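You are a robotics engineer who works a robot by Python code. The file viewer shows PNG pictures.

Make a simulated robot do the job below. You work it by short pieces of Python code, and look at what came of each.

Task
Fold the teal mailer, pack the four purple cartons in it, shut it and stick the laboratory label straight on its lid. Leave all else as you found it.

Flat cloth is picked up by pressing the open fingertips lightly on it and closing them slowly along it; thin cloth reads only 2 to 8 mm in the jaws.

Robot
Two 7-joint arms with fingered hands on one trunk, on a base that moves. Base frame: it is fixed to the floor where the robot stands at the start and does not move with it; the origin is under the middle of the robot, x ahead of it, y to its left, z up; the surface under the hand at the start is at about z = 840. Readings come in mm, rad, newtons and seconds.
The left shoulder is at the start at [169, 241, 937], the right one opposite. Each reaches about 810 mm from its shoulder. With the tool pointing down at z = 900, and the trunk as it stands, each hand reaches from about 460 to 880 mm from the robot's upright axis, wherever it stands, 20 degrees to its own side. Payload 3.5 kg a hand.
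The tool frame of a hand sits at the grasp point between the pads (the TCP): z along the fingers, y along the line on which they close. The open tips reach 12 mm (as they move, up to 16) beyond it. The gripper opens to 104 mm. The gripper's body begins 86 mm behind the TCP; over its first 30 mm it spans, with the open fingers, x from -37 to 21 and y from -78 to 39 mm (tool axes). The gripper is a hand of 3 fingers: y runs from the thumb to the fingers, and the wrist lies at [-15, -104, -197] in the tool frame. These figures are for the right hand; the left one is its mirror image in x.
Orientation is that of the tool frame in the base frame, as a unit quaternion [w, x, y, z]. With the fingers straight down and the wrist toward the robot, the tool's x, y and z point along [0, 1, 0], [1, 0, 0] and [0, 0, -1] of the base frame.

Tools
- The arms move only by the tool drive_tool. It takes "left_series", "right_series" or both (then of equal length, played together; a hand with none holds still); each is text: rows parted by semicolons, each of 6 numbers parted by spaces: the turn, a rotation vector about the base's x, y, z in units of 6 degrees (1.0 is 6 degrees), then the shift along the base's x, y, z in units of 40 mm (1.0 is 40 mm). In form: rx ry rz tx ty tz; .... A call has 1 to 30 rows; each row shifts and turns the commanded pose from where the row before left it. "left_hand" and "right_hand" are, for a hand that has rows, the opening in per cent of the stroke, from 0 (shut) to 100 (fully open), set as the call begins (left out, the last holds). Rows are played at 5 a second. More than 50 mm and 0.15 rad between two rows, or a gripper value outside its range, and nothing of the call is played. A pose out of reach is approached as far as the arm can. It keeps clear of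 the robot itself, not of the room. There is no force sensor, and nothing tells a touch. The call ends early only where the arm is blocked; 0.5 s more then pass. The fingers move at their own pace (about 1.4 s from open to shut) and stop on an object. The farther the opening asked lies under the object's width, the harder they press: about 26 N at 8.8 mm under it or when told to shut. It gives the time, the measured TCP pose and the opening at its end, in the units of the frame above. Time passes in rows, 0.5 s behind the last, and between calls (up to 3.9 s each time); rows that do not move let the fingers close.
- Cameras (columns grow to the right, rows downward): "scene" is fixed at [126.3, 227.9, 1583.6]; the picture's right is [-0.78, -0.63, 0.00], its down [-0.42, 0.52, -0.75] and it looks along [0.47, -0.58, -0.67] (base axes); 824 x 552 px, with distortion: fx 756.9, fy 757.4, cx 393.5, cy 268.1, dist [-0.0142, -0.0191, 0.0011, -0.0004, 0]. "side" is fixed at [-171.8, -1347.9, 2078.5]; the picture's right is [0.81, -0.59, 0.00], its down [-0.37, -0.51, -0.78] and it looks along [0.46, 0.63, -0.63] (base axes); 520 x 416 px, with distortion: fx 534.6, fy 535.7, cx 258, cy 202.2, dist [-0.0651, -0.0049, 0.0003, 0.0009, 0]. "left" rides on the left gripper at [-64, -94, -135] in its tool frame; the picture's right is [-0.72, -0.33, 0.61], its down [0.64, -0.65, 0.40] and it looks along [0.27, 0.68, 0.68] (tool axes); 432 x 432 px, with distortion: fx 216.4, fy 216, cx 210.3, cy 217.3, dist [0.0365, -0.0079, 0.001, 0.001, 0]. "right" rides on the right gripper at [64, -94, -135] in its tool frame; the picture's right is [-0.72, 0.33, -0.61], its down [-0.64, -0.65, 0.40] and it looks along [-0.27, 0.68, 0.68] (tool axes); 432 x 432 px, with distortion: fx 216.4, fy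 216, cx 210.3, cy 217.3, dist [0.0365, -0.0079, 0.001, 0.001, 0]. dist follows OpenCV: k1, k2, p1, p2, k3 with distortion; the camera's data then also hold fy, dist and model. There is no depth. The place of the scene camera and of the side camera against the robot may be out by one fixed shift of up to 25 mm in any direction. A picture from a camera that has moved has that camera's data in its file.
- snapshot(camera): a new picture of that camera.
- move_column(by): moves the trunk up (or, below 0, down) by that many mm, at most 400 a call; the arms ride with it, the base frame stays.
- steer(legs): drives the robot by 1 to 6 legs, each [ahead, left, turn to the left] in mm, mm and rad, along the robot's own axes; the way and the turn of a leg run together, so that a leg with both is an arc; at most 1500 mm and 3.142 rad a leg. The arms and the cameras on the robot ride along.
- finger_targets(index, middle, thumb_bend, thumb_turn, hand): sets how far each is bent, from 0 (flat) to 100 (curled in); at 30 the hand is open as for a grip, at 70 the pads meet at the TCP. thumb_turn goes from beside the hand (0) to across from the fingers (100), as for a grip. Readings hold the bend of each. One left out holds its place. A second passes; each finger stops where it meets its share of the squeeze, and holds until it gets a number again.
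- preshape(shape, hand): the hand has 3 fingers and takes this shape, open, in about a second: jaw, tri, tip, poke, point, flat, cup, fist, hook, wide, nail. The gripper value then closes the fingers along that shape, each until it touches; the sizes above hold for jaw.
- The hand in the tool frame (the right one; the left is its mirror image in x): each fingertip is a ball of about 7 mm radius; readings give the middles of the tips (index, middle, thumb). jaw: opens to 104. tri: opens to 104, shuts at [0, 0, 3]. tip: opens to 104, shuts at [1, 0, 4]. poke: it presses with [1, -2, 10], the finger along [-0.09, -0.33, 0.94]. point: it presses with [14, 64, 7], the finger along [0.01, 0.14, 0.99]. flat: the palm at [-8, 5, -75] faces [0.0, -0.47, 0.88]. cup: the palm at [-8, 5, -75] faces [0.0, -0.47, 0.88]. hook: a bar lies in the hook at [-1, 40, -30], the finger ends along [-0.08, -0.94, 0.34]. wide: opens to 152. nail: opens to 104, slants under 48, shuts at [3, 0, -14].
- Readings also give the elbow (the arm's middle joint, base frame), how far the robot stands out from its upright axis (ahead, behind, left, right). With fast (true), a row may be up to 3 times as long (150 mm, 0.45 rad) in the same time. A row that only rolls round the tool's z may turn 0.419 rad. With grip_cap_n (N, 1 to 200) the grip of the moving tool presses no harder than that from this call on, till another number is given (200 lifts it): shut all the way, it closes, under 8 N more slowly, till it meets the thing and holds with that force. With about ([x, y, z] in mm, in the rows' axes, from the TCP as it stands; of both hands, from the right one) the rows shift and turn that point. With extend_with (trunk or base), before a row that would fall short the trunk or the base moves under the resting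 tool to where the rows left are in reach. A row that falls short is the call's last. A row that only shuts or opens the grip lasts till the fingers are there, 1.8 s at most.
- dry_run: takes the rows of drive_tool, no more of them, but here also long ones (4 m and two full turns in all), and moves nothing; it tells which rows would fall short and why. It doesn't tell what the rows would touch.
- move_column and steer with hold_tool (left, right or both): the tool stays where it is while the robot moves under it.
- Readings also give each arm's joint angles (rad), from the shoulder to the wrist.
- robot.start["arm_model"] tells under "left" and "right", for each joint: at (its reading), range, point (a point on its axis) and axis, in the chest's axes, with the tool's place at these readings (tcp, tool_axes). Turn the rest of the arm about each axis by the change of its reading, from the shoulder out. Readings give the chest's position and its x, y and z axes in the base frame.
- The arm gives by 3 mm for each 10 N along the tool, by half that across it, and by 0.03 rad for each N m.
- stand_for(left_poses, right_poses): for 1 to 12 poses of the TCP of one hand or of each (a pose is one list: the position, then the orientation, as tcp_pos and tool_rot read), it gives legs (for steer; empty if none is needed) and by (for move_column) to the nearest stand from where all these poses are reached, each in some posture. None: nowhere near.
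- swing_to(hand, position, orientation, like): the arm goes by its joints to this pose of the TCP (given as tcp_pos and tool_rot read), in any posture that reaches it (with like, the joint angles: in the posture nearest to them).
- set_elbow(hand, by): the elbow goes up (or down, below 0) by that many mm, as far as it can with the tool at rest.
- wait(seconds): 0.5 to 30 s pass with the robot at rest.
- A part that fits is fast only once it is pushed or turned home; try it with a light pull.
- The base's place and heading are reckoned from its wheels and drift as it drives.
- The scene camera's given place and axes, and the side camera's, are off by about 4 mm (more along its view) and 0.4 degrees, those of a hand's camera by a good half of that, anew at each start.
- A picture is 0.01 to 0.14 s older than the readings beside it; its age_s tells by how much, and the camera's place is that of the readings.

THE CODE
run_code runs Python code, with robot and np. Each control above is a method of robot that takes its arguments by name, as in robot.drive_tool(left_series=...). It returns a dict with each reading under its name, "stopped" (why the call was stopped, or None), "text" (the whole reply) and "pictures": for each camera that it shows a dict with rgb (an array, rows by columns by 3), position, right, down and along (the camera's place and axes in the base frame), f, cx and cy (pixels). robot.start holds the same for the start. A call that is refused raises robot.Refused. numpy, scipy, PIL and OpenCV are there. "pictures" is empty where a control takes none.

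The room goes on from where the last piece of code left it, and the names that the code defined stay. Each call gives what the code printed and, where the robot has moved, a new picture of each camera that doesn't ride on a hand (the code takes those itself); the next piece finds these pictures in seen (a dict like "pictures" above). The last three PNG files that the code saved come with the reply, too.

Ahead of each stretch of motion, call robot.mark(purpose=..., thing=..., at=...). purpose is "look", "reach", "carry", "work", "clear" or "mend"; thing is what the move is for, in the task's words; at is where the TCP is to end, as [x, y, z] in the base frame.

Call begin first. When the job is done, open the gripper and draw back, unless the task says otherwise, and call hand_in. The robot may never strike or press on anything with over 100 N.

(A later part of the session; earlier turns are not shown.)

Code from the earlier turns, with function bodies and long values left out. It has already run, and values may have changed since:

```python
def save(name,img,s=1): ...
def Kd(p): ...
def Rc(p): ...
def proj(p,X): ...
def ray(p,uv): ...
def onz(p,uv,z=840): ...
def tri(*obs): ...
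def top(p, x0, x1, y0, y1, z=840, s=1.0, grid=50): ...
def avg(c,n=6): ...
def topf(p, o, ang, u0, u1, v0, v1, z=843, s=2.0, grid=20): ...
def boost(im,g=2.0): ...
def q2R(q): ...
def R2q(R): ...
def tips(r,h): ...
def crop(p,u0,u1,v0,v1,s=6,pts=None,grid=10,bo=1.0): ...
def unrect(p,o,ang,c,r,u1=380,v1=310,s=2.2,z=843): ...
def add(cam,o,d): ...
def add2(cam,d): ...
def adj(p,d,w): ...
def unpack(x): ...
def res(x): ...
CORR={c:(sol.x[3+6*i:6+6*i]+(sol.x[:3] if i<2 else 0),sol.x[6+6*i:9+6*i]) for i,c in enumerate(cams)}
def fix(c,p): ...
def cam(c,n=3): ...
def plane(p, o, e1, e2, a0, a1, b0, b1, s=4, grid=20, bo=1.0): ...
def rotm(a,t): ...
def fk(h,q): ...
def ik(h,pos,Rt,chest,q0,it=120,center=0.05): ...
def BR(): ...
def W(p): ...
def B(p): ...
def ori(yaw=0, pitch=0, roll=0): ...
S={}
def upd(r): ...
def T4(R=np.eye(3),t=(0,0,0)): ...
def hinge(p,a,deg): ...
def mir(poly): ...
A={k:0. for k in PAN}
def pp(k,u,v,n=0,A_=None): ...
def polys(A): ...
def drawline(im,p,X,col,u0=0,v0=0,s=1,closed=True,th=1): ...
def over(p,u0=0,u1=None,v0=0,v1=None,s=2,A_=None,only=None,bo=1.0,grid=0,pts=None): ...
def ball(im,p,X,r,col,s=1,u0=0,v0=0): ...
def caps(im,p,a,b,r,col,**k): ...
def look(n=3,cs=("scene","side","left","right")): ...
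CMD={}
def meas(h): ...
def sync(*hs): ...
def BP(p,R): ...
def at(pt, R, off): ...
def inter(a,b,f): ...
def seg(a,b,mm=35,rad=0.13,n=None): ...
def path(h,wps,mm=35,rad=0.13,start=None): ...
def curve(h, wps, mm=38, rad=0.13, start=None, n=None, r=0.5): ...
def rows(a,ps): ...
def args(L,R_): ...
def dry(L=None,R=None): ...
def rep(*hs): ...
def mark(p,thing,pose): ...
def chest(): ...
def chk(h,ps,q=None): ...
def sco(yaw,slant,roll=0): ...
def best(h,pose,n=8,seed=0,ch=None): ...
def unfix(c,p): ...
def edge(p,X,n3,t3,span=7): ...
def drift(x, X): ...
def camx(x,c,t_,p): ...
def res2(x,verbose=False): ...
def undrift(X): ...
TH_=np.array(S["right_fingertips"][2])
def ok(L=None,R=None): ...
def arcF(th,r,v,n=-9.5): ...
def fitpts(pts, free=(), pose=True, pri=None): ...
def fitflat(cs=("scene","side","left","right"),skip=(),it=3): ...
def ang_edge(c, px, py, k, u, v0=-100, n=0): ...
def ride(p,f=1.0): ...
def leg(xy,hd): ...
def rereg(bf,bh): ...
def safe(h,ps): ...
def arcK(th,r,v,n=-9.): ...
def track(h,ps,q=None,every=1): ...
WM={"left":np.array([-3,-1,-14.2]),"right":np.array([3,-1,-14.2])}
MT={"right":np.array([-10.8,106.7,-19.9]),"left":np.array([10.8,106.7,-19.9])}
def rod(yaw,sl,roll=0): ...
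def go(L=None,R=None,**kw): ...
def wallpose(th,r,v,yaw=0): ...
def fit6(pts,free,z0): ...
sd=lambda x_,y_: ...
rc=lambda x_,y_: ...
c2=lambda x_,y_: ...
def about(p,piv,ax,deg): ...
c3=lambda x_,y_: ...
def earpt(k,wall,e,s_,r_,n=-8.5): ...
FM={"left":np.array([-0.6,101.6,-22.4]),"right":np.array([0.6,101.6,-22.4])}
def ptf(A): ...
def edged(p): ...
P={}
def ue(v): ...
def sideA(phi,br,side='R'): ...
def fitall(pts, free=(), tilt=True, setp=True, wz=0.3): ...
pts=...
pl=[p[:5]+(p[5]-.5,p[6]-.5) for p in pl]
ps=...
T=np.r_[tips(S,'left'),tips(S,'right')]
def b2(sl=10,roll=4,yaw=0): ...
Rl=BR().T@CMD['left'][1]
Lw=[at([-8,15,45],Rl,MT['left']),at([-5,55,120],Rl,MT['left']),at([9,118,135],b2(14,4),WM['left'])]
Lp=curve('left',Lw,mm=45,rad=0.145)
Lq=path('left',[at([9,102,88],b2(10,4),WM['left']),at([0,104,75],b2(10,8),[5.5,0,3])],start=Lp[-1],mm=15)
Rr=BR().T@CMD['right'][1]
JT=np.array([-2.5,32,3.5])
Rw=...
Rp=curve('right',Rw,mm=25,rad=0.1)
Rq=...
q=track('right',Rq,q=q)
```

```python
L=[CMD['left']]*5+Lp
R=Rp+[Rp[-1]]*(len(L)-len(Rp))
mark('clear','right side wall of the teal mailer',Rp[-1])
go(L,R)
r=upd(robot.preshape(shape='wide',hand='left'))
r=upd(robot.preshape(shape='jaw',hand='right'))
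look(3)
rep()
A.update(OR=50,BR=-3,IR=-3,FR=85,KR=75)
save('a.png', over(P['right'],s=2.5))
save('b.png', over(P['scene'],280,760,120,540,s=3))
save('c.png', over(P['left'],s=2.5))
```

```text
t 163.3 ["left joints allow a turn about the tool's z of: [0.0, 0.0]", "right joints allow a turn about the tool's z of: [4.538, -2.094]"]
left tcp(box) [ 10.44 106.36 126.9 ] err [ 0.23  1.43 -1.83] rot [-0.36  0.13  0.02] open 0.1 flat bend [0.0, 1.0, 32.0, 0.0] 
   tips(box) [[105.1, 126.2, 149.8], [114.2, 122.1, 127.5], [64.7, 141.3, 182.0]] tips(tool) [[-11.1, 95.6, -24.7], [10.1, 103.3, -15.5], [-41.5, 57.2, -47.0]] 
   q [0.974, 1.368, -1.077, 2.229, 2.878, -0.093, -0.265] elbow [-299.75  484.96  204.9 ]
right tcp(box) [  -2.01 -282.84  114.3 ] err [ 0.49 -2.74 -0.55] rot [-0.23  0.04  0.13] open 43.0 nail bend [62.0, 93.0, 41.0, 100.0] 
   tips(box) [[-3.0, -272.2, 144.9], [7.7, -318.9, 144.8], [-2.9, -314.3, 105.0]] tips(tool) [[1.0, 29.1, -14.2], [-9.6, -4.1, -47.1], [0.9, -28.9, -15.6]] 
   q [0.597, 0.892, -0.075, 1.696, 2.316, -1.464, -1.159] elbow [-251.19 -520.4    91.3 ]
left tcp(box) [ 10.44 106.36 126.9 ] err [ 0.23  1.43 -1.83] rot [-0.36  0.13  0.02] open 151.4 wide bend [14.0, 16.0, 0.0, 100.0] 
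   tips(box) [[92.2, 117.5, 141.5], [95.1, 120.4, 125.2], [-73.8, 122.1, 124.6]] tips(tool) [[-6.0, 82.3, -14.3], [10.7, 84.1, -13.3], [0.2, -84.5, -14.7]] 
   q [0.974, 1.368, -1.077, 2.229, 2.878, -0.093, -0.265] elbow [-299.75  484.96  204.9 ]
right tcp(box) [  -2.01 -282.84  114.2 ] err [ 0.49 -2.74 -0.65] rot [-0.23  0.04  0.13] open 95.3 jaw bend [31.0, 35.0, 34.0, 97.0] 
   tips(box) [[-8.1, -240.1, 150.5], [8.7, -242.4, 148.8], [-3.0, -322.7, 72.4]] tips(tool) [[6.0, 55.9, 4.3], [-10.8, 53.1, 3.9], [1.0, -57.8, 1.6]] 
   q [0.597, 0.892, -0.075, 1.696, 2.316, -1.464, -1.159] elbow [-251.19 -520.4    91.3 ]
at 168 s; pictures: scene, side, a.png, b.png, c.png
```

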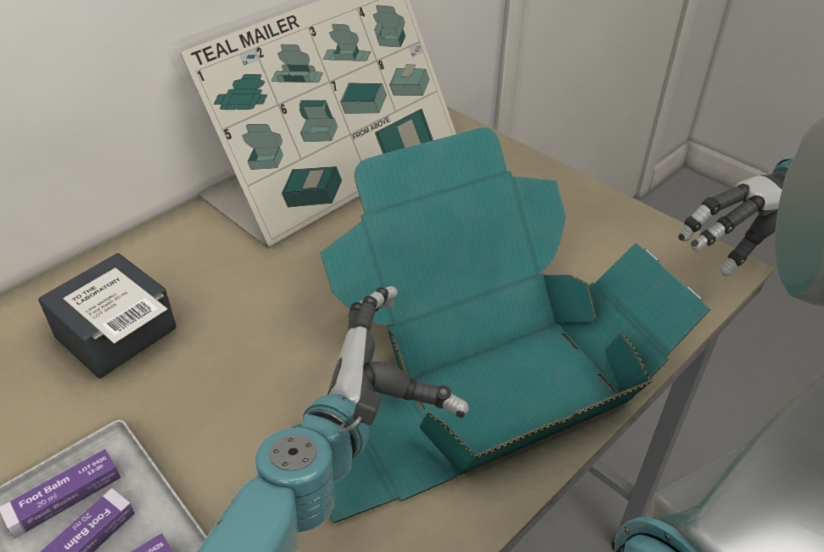

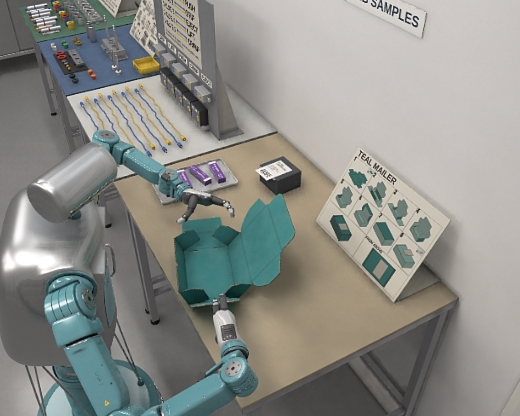

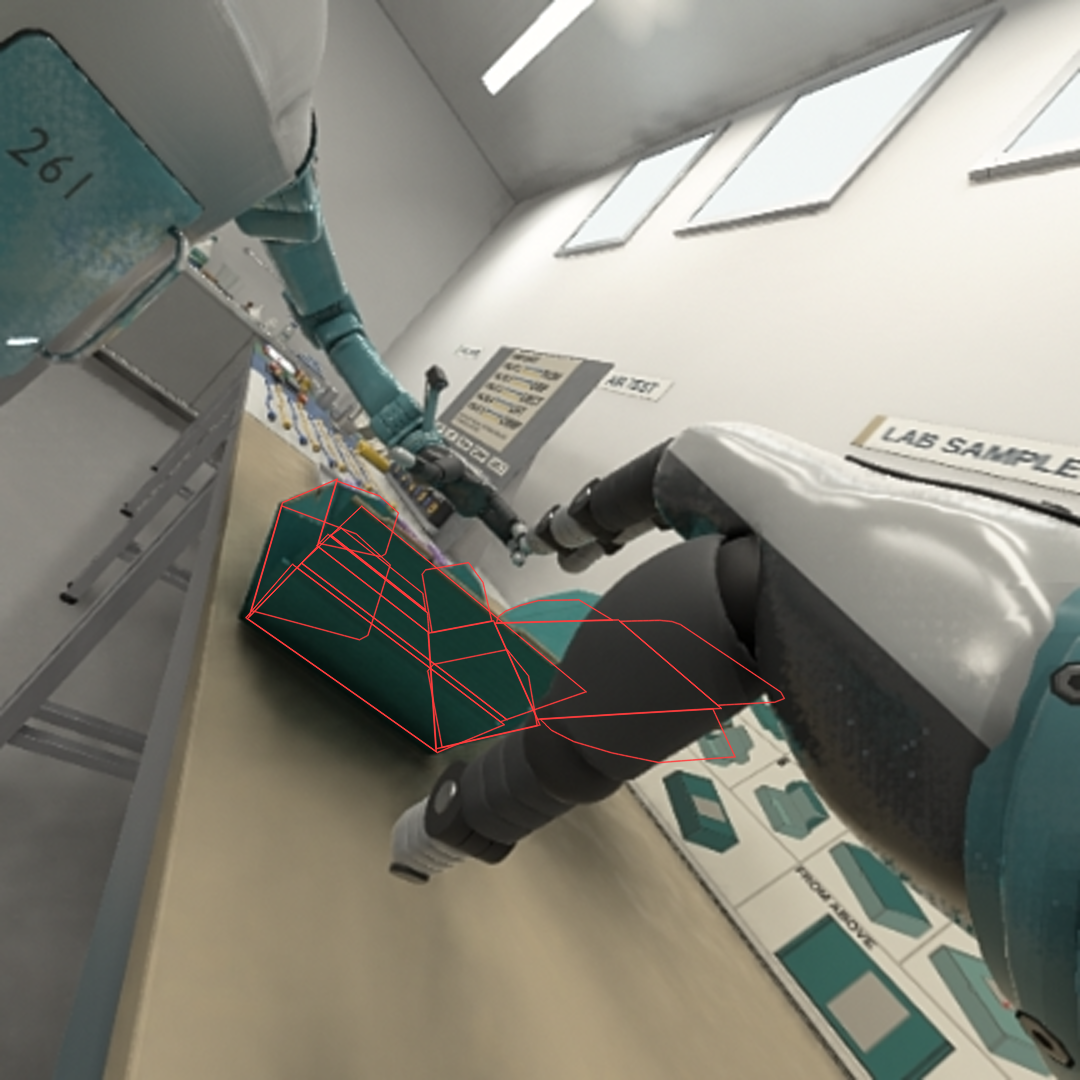

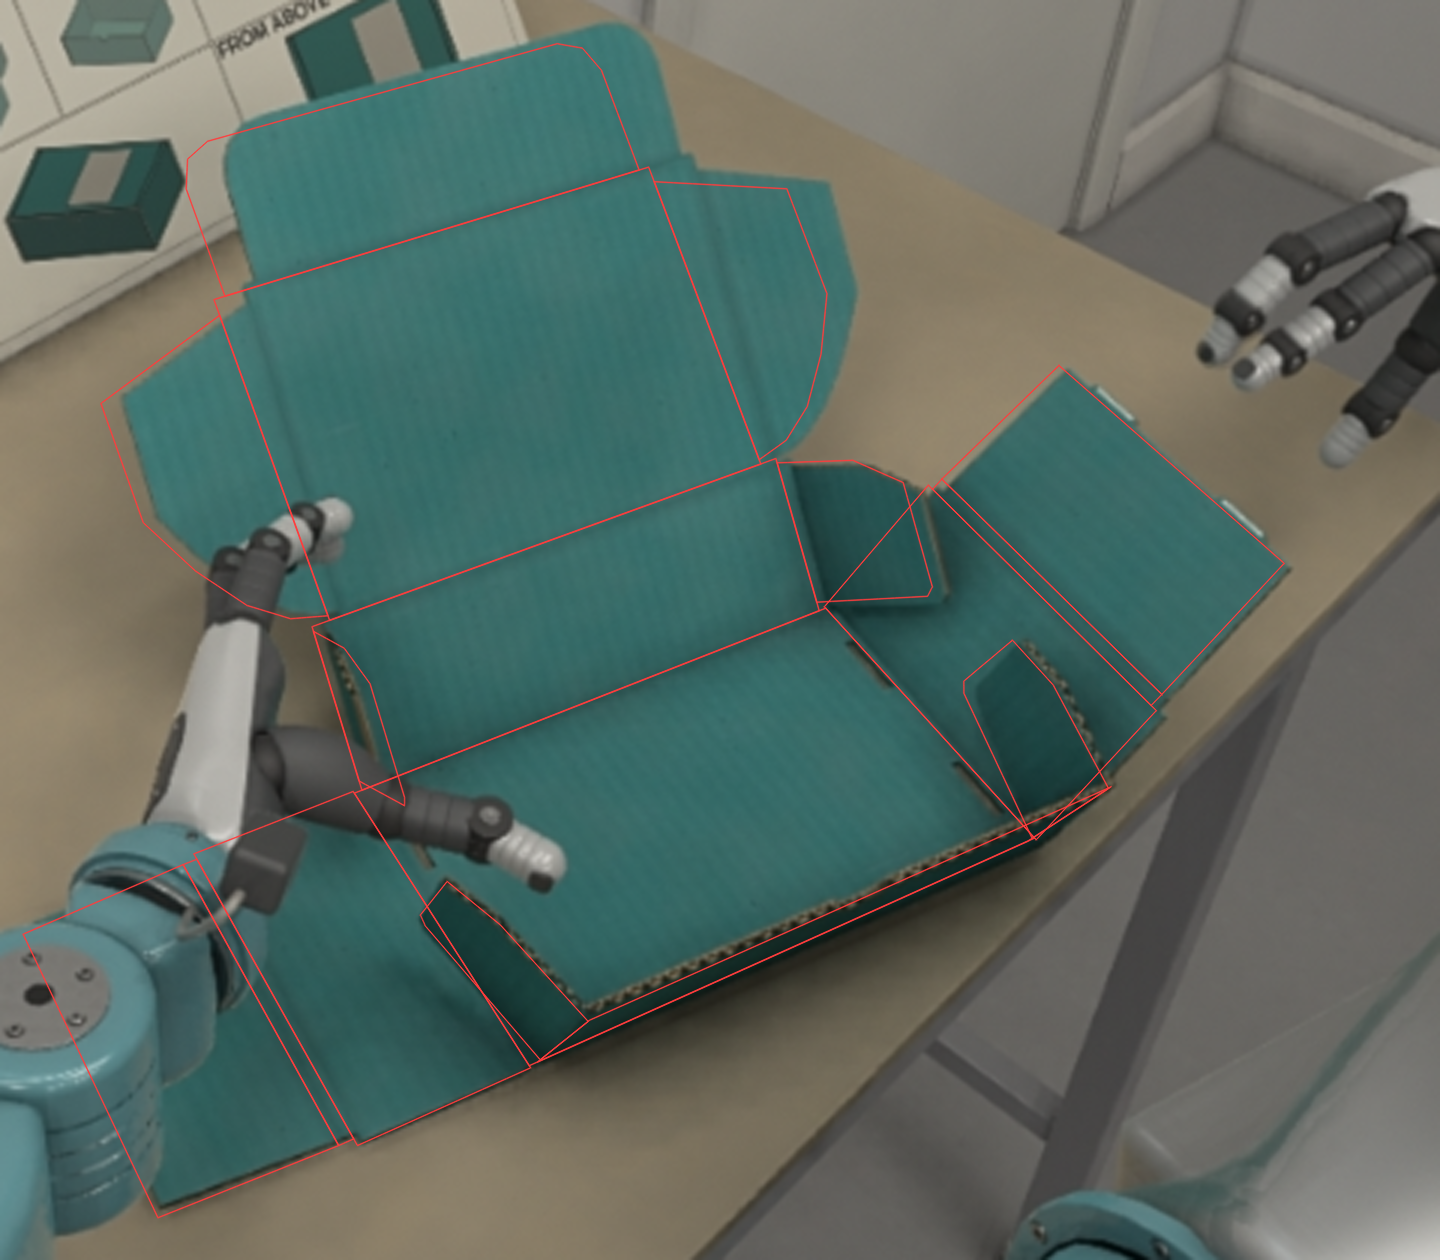

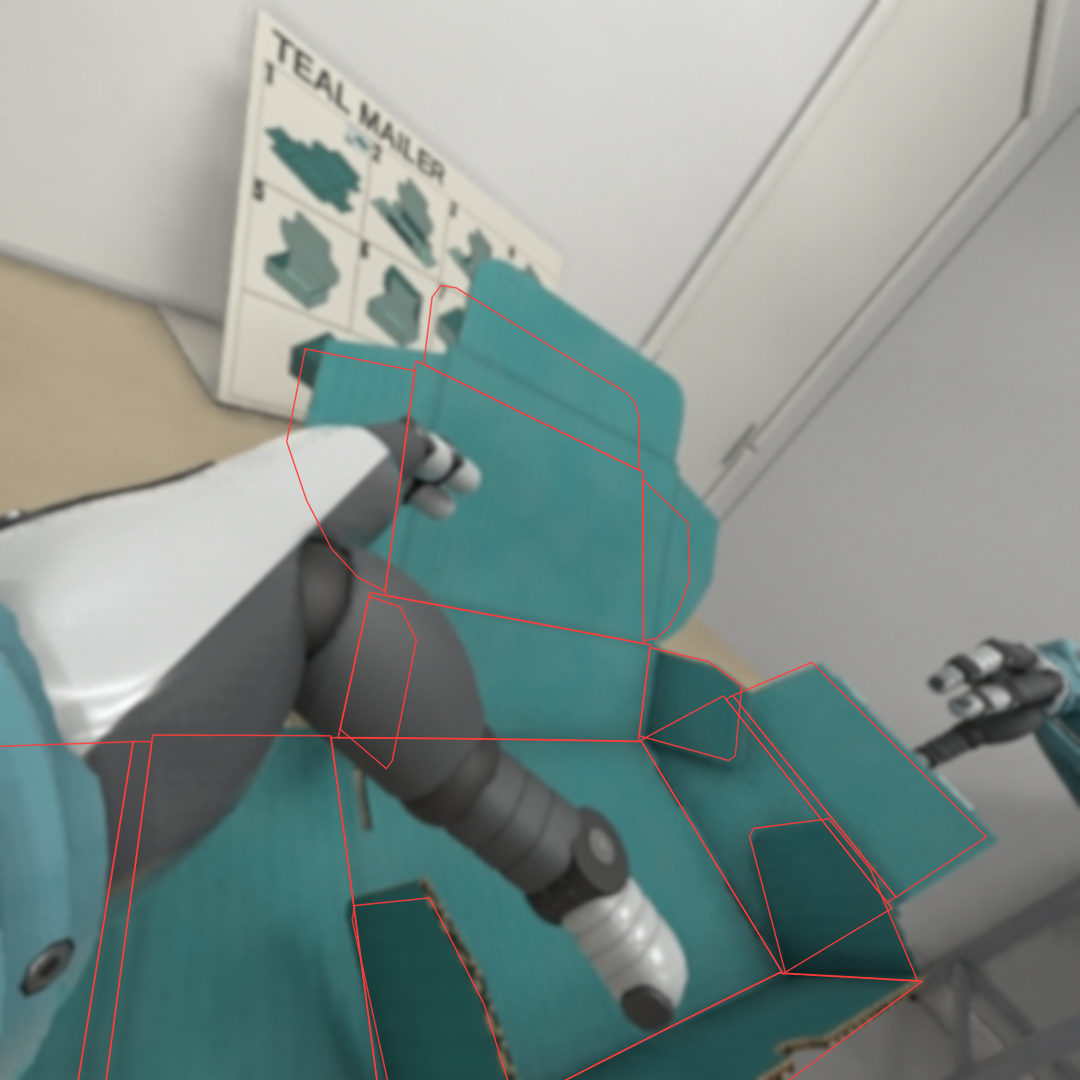

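```python
def px(c,u0,v0,s):
    return lambda k,u,v,n,x,y:(c,k,u,v,n,u0+x/s-.5,v0+y/s-.5)
a=px('scene',280,120,3); l=px('left',0,0,2.5)
pts=[a('F',-143,114,0,588,1007),a('F',-143,-114,0,1110,783),a('K',143,-114,0,790,464),a('IR',67,-264,1.5,1066,369),a('IR',-67,-264,0,1291,567),a('OR',-73,-189,0,1166,717),
a('OL',-73,189,1.5,360,1142),a('IL',-67,264,1.5,160,1207),a('lid',284,-106,1.5,692,155),a('lid',284,106,1.5,243,286),a('DL',256,168,1.5,124,395),a('DR',256,-168,1.5,829,183),
a('KR',126,-182,0,926,495),a('KR',78,-181,0,946,598),a('FR',-126,-182,0,1029,644),a('FL',-126,182,0,450,880),
l('IR',67,-264,1.5,820,661),l('IR',-67,-264,1.5,995,839),l('OR',-73,-189,1.5,898,912),l('F',-143,-114,0,918,982),l('K',143,-114,1.5,657,644),l('FL',-126,182,0,425,881),l('base',72,117.5,1.5,331,730),l('lid',284,106,1.5,445,346)]
z=fitall(pts,free=('OR','IR','F','K','lid','KR','FR','FL','DL','DR'),tilt=False)
save('a.png', over(P['scene'],280,760,120,540,s=3))
save('b.png', over(P['side'],160,310,180,330,s=7))
save('c.png', over(P['left'],s=2.5))
```

```text
d [-1.3 -1.6 -0. ] yaw/pitch/roll [-0.7  0.   0. ] {'OR': 48.7, 'IR': 1.9, 'F': 69.0, 'K': 53.7, 'lid': -3.7, 'KR': 71.8, 'FR': 78.7, 'FL': 73.2, 'DL': 6.2, 'DR': 2.4}
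res [('scFR', [-0.2, -2.3]), ('scFL', [-1.8, -1.9]), ('leF', [2.3, -1.6]), ('leK', [1.4, 1.9]), ('lebase', [2.4, 2.0])]
{'O': array([ 373.95, -324.2 ,  840.  ]), 'ang': np.float64(-0.4507147966900777)}
at 168 s; pictures: a.png, b.png, c.png
```

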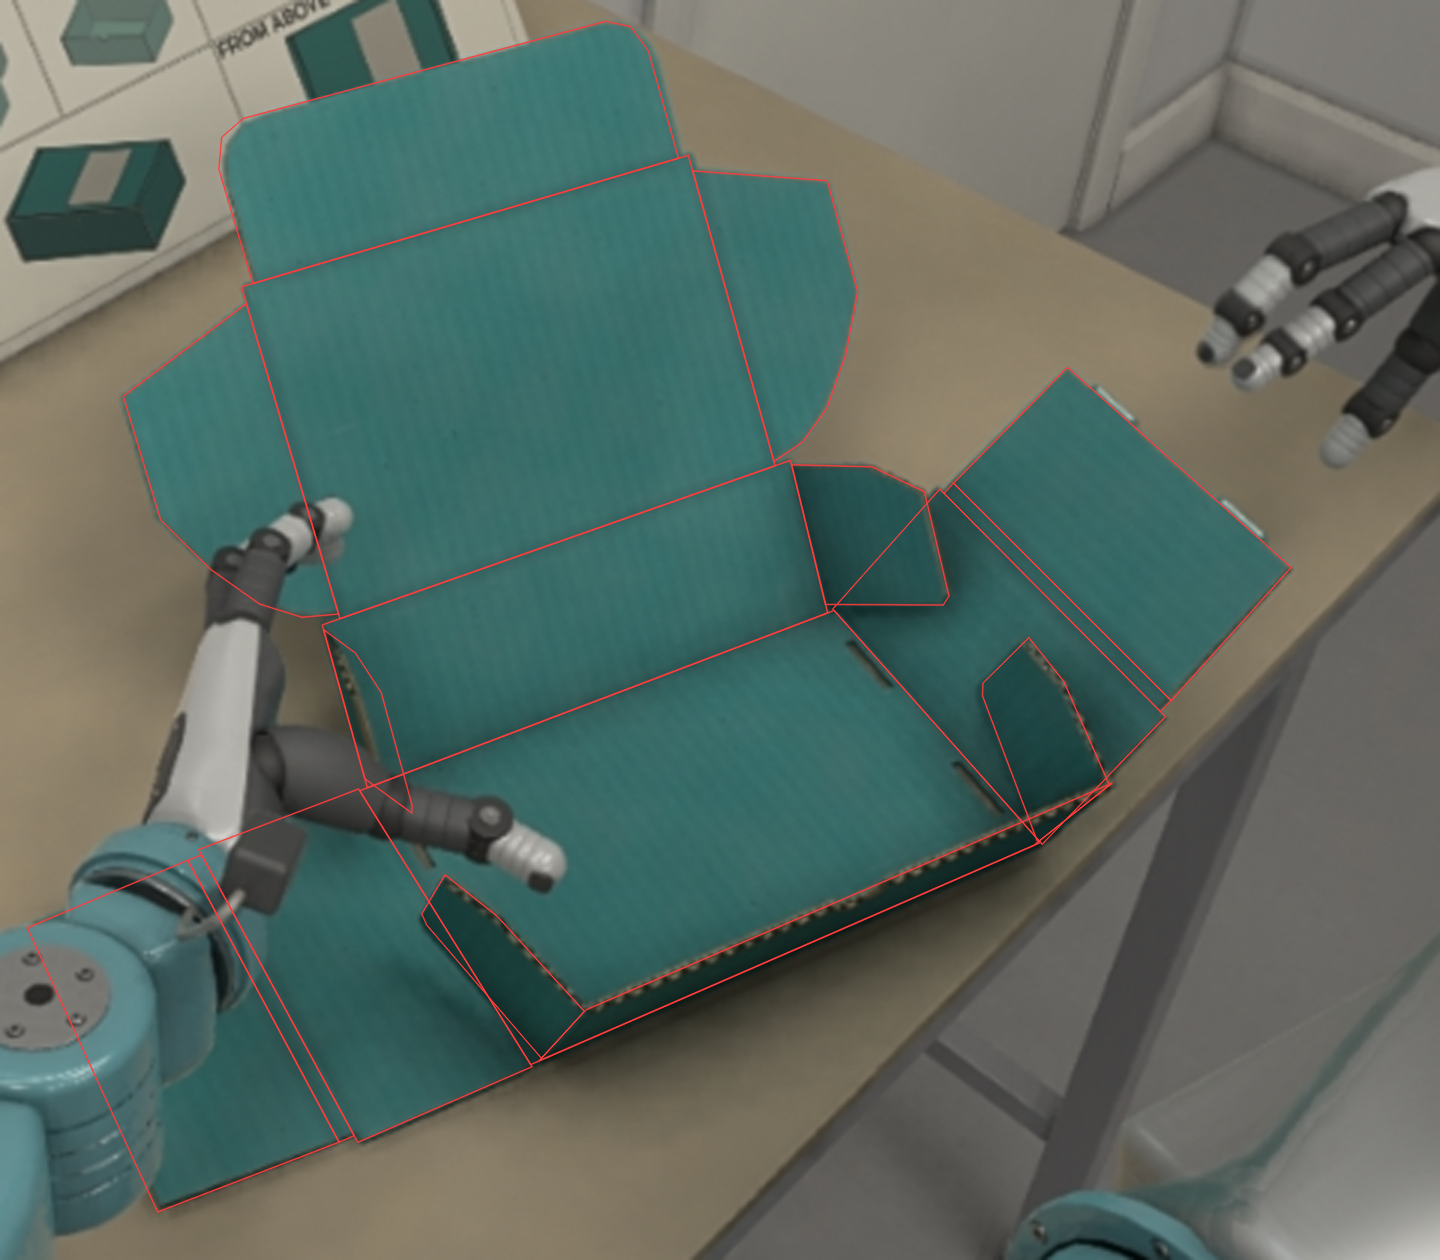

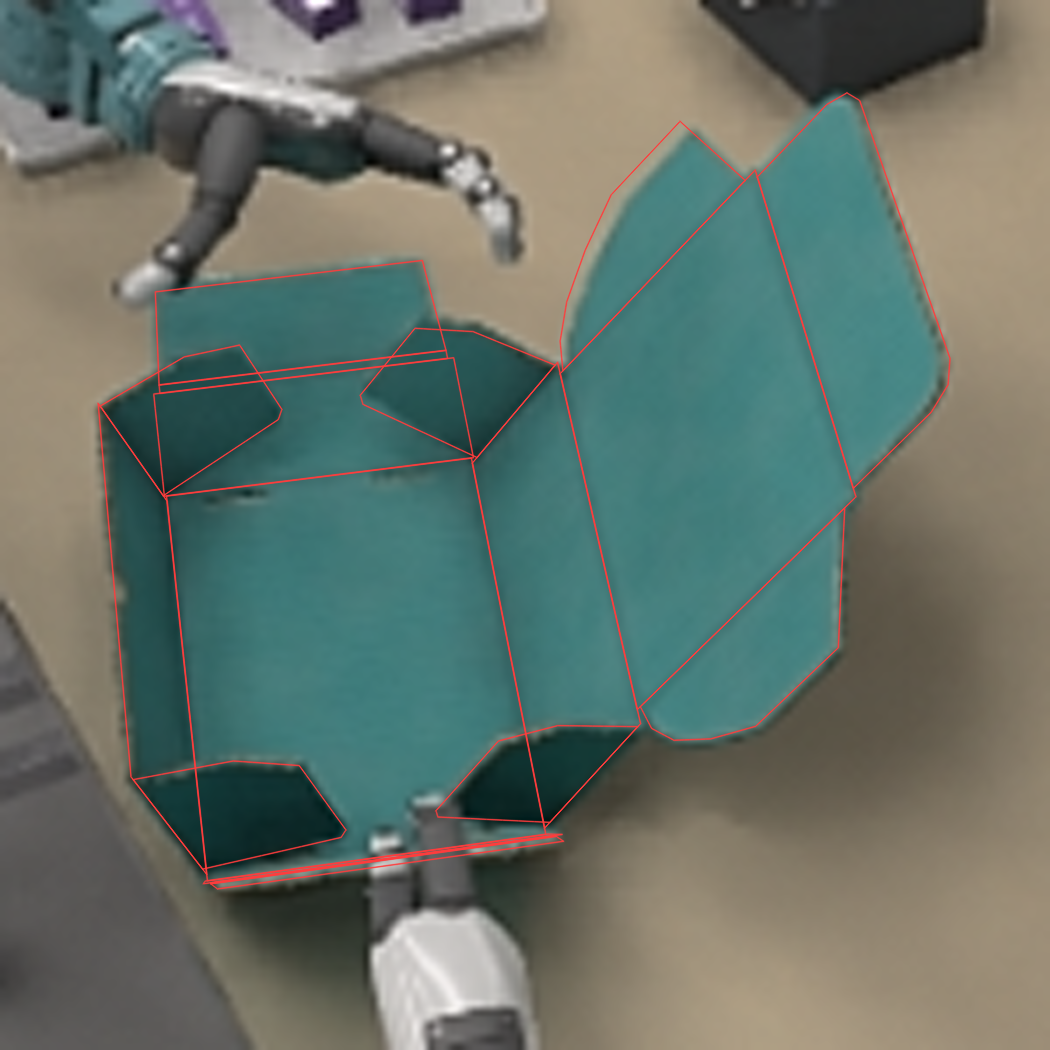

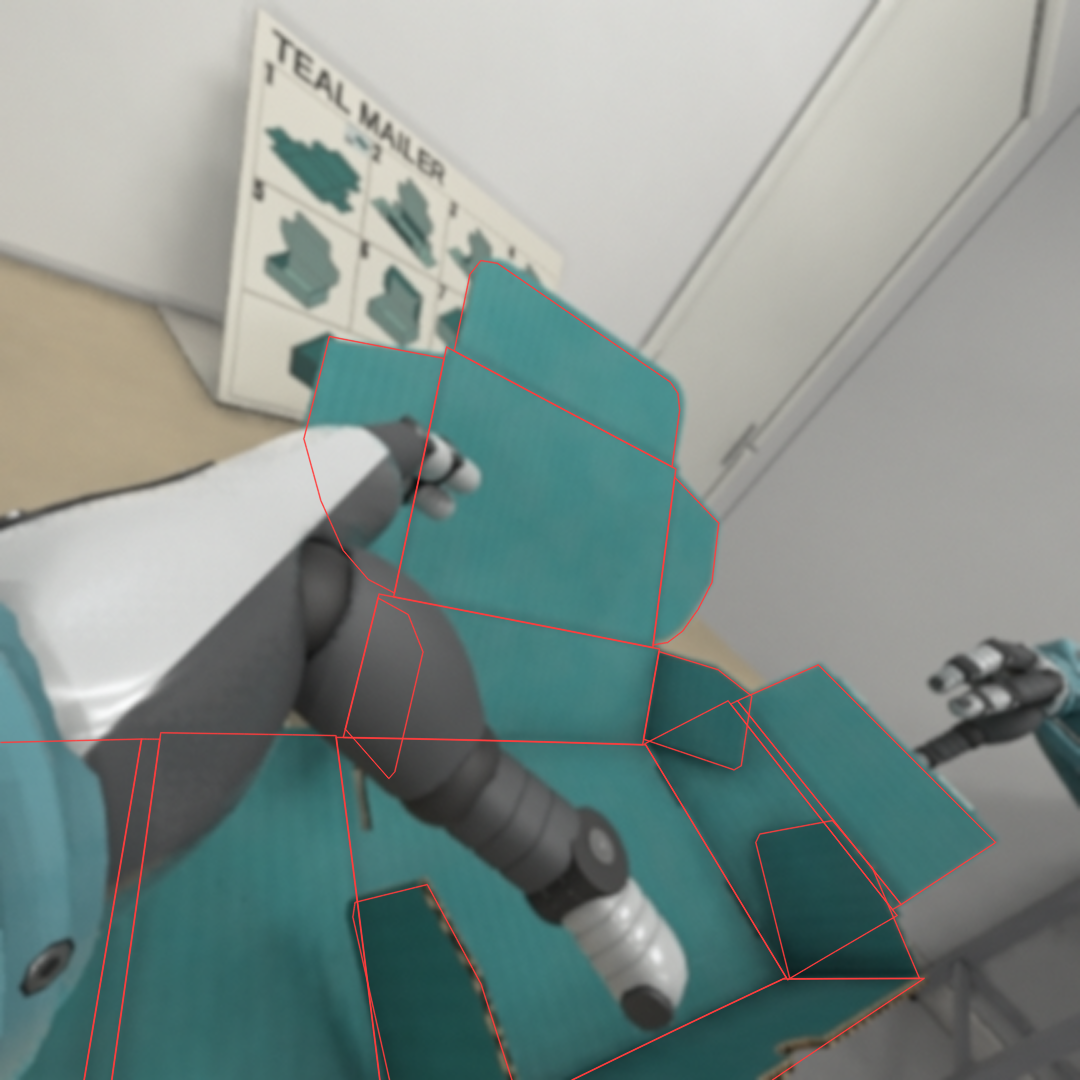

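```python
A['KL']=77
def b2p(uc,vt,wc,roll,zt,sl=11): return at([uc,vt,wc],b2(sl,roll),[0,0,zt])
A0=b2p(8,113,90,2.7,-14)
L=path('left',[A0],mm=14)
mark('reach','left ears of the teal mailer',A0)
go(L,None)
look(2,('scene','side','left'))
save('a.png', over(P['scene'],340,540,260,480,s=5))
save('b.png', over(P['side'],160,260,190,280,s=9))
save('c.png', over(P['left'],s=2.5))
```

```text
t 169.5 ["left joints allow a turn about the tool's z of: [3.316, 0.0]"]
left tcp(box) [  7.36 102.44  87.1 ] err [-0.64  3.18 -0.23] rot [0.18 0.18 0.07] open 151.4 wide bend [14.0, 16.0, 0.0, 100.0] 
   tips(box) [[89.3, 114.7, 99.3], [91.8, 116.9, 82.8], [-77.1, 117.6, 86.1]] tips(tool) [[-6.0, 82.3, -14.3], [10.7, 84.1, -13.3], [0.2, -84.5, -14.7]] 
   q [0.628, 1.255, -0.827, 2.157, 2.88, -0.14, -0.382] elbow [-308.66  472.42  161.2 ]
at 171 s; pictures: scene, side, a.png, b.png, c.png
```

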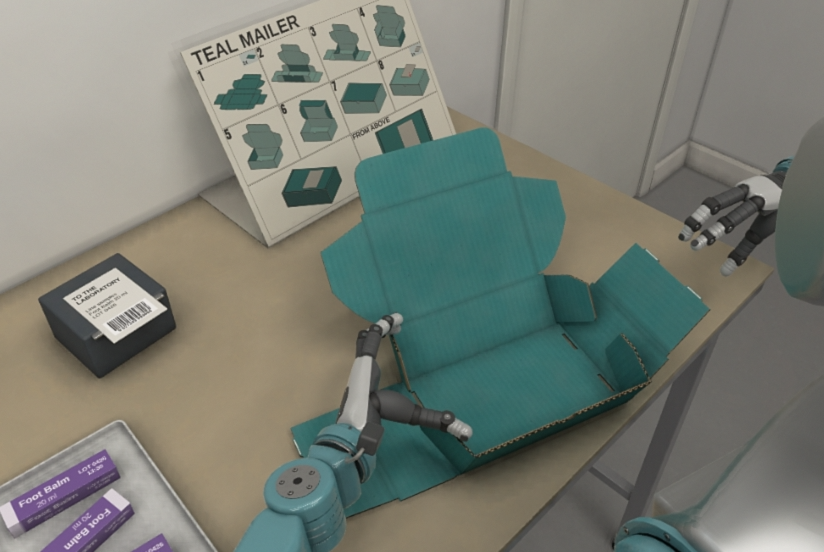

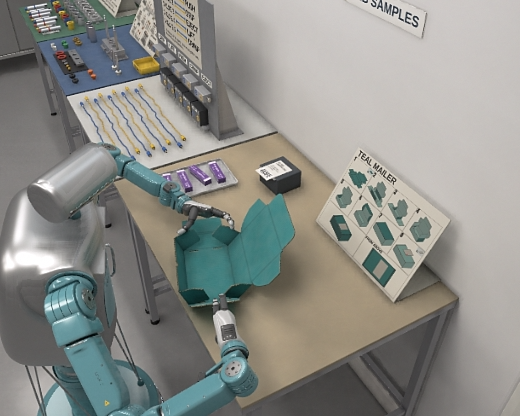

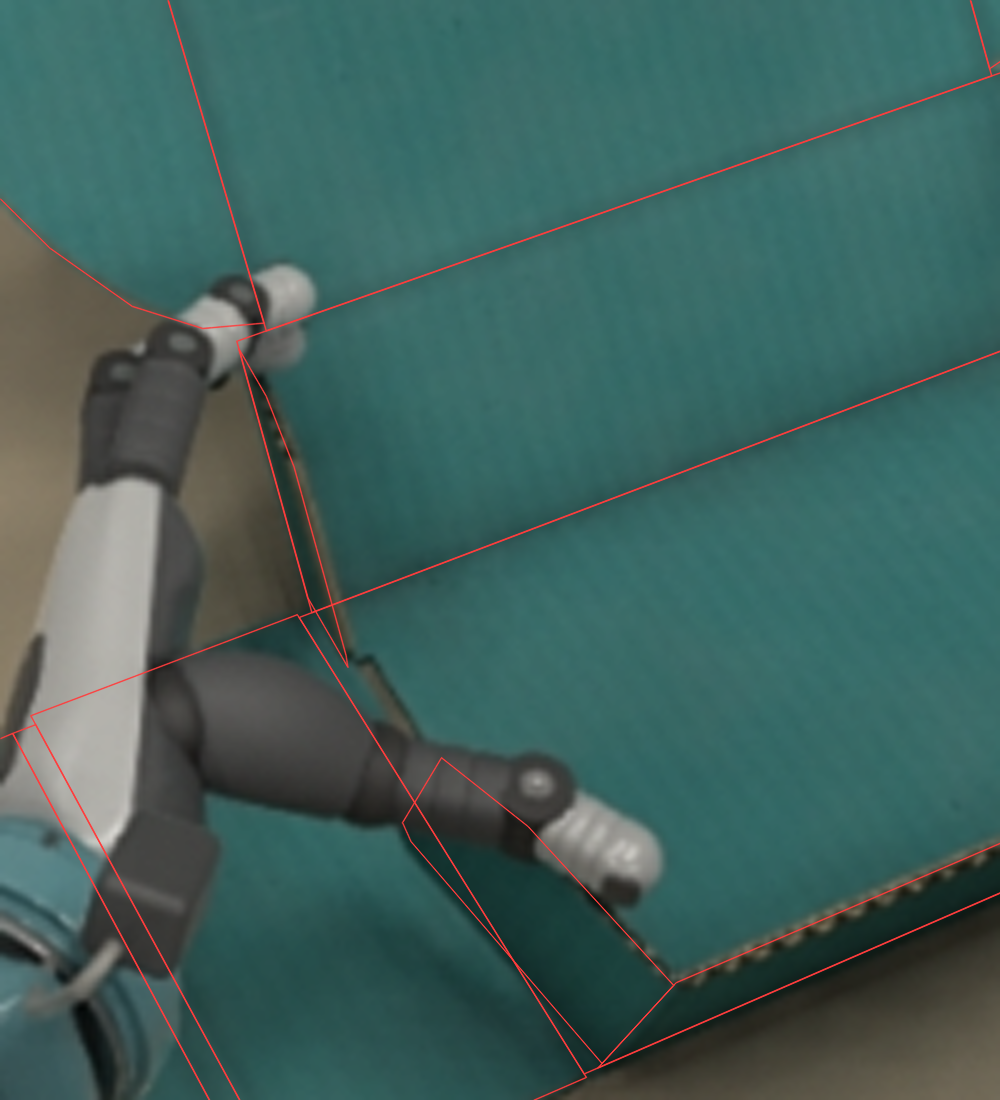

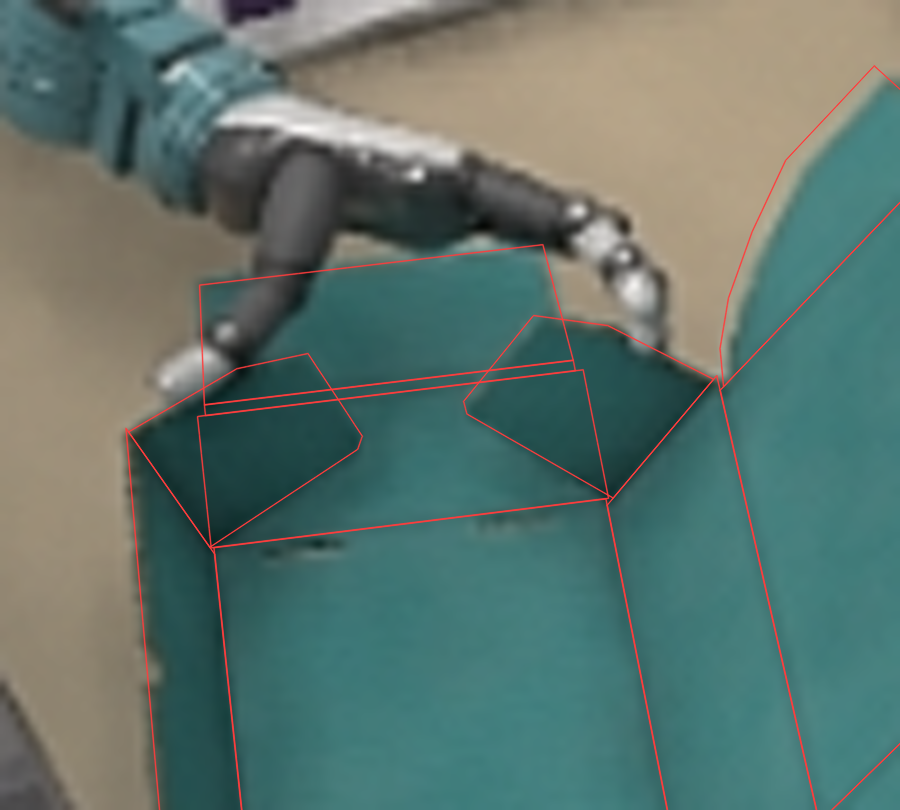

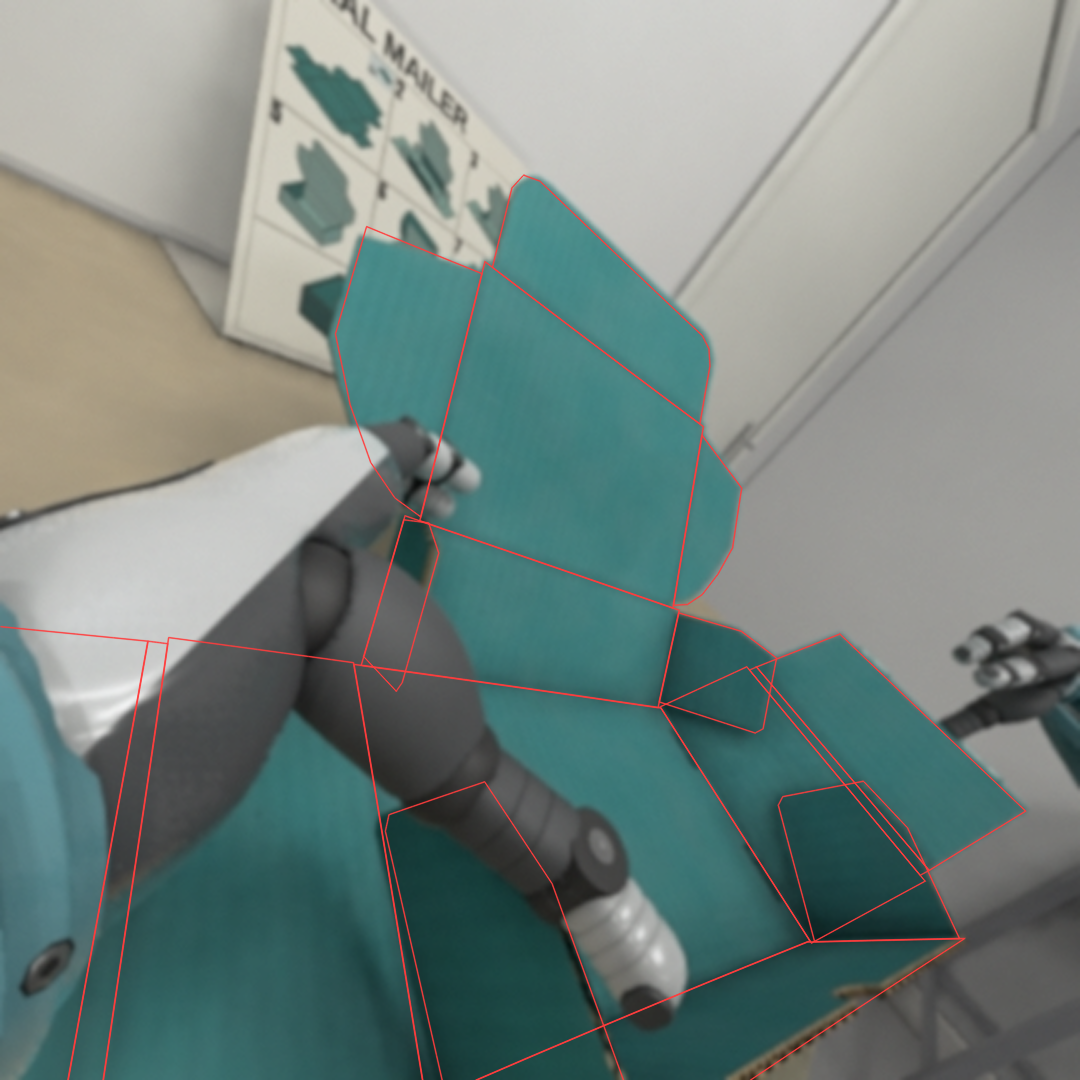

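```python
A1=b2p(7,106,90,4.9,-1)
mark('work','front and back walls of the teal mailer',A1)
go(path('left',[A1],mm=4),None,lh=76)
look(2,('scene','side','left'))
save('a.png', over(P['scene'],300,720,180,520,s=3))
save('b.png', over(P['side'],160,310,180,330,s=7))
save('c.png', over(P['left'],s=2.5))
```

```text
t 172.0 ["left joints allow a turn about the tool's z of: [3.316, -0.175]"]
left tcp(box) [  6.03 106.79  89.2 ] err [-0.97  1.78 -0.61] rot [-0.28  0.26  0.16] open 127.4 wide bend [26.0, 26.0, 5.0, 100.0] 
   tips(box) [[71.6, 106.7, 101.0], [73.6, 108.1, 83.6], [-62.2, 110.7, 84.7]] tips(tool) [[-6.3, 66.3, -2.0], [11.2, 66.9, -0.1], [-0.4, -68.4, -3.1]] 
   q [0.501, 1.23, -0.677, 2.147, 2.77, -0.185, -0.314] elbow [-318.82  468.84  150.1 ]
at 173 s; pictures: scene, side, a.png, b.png, c.png
```

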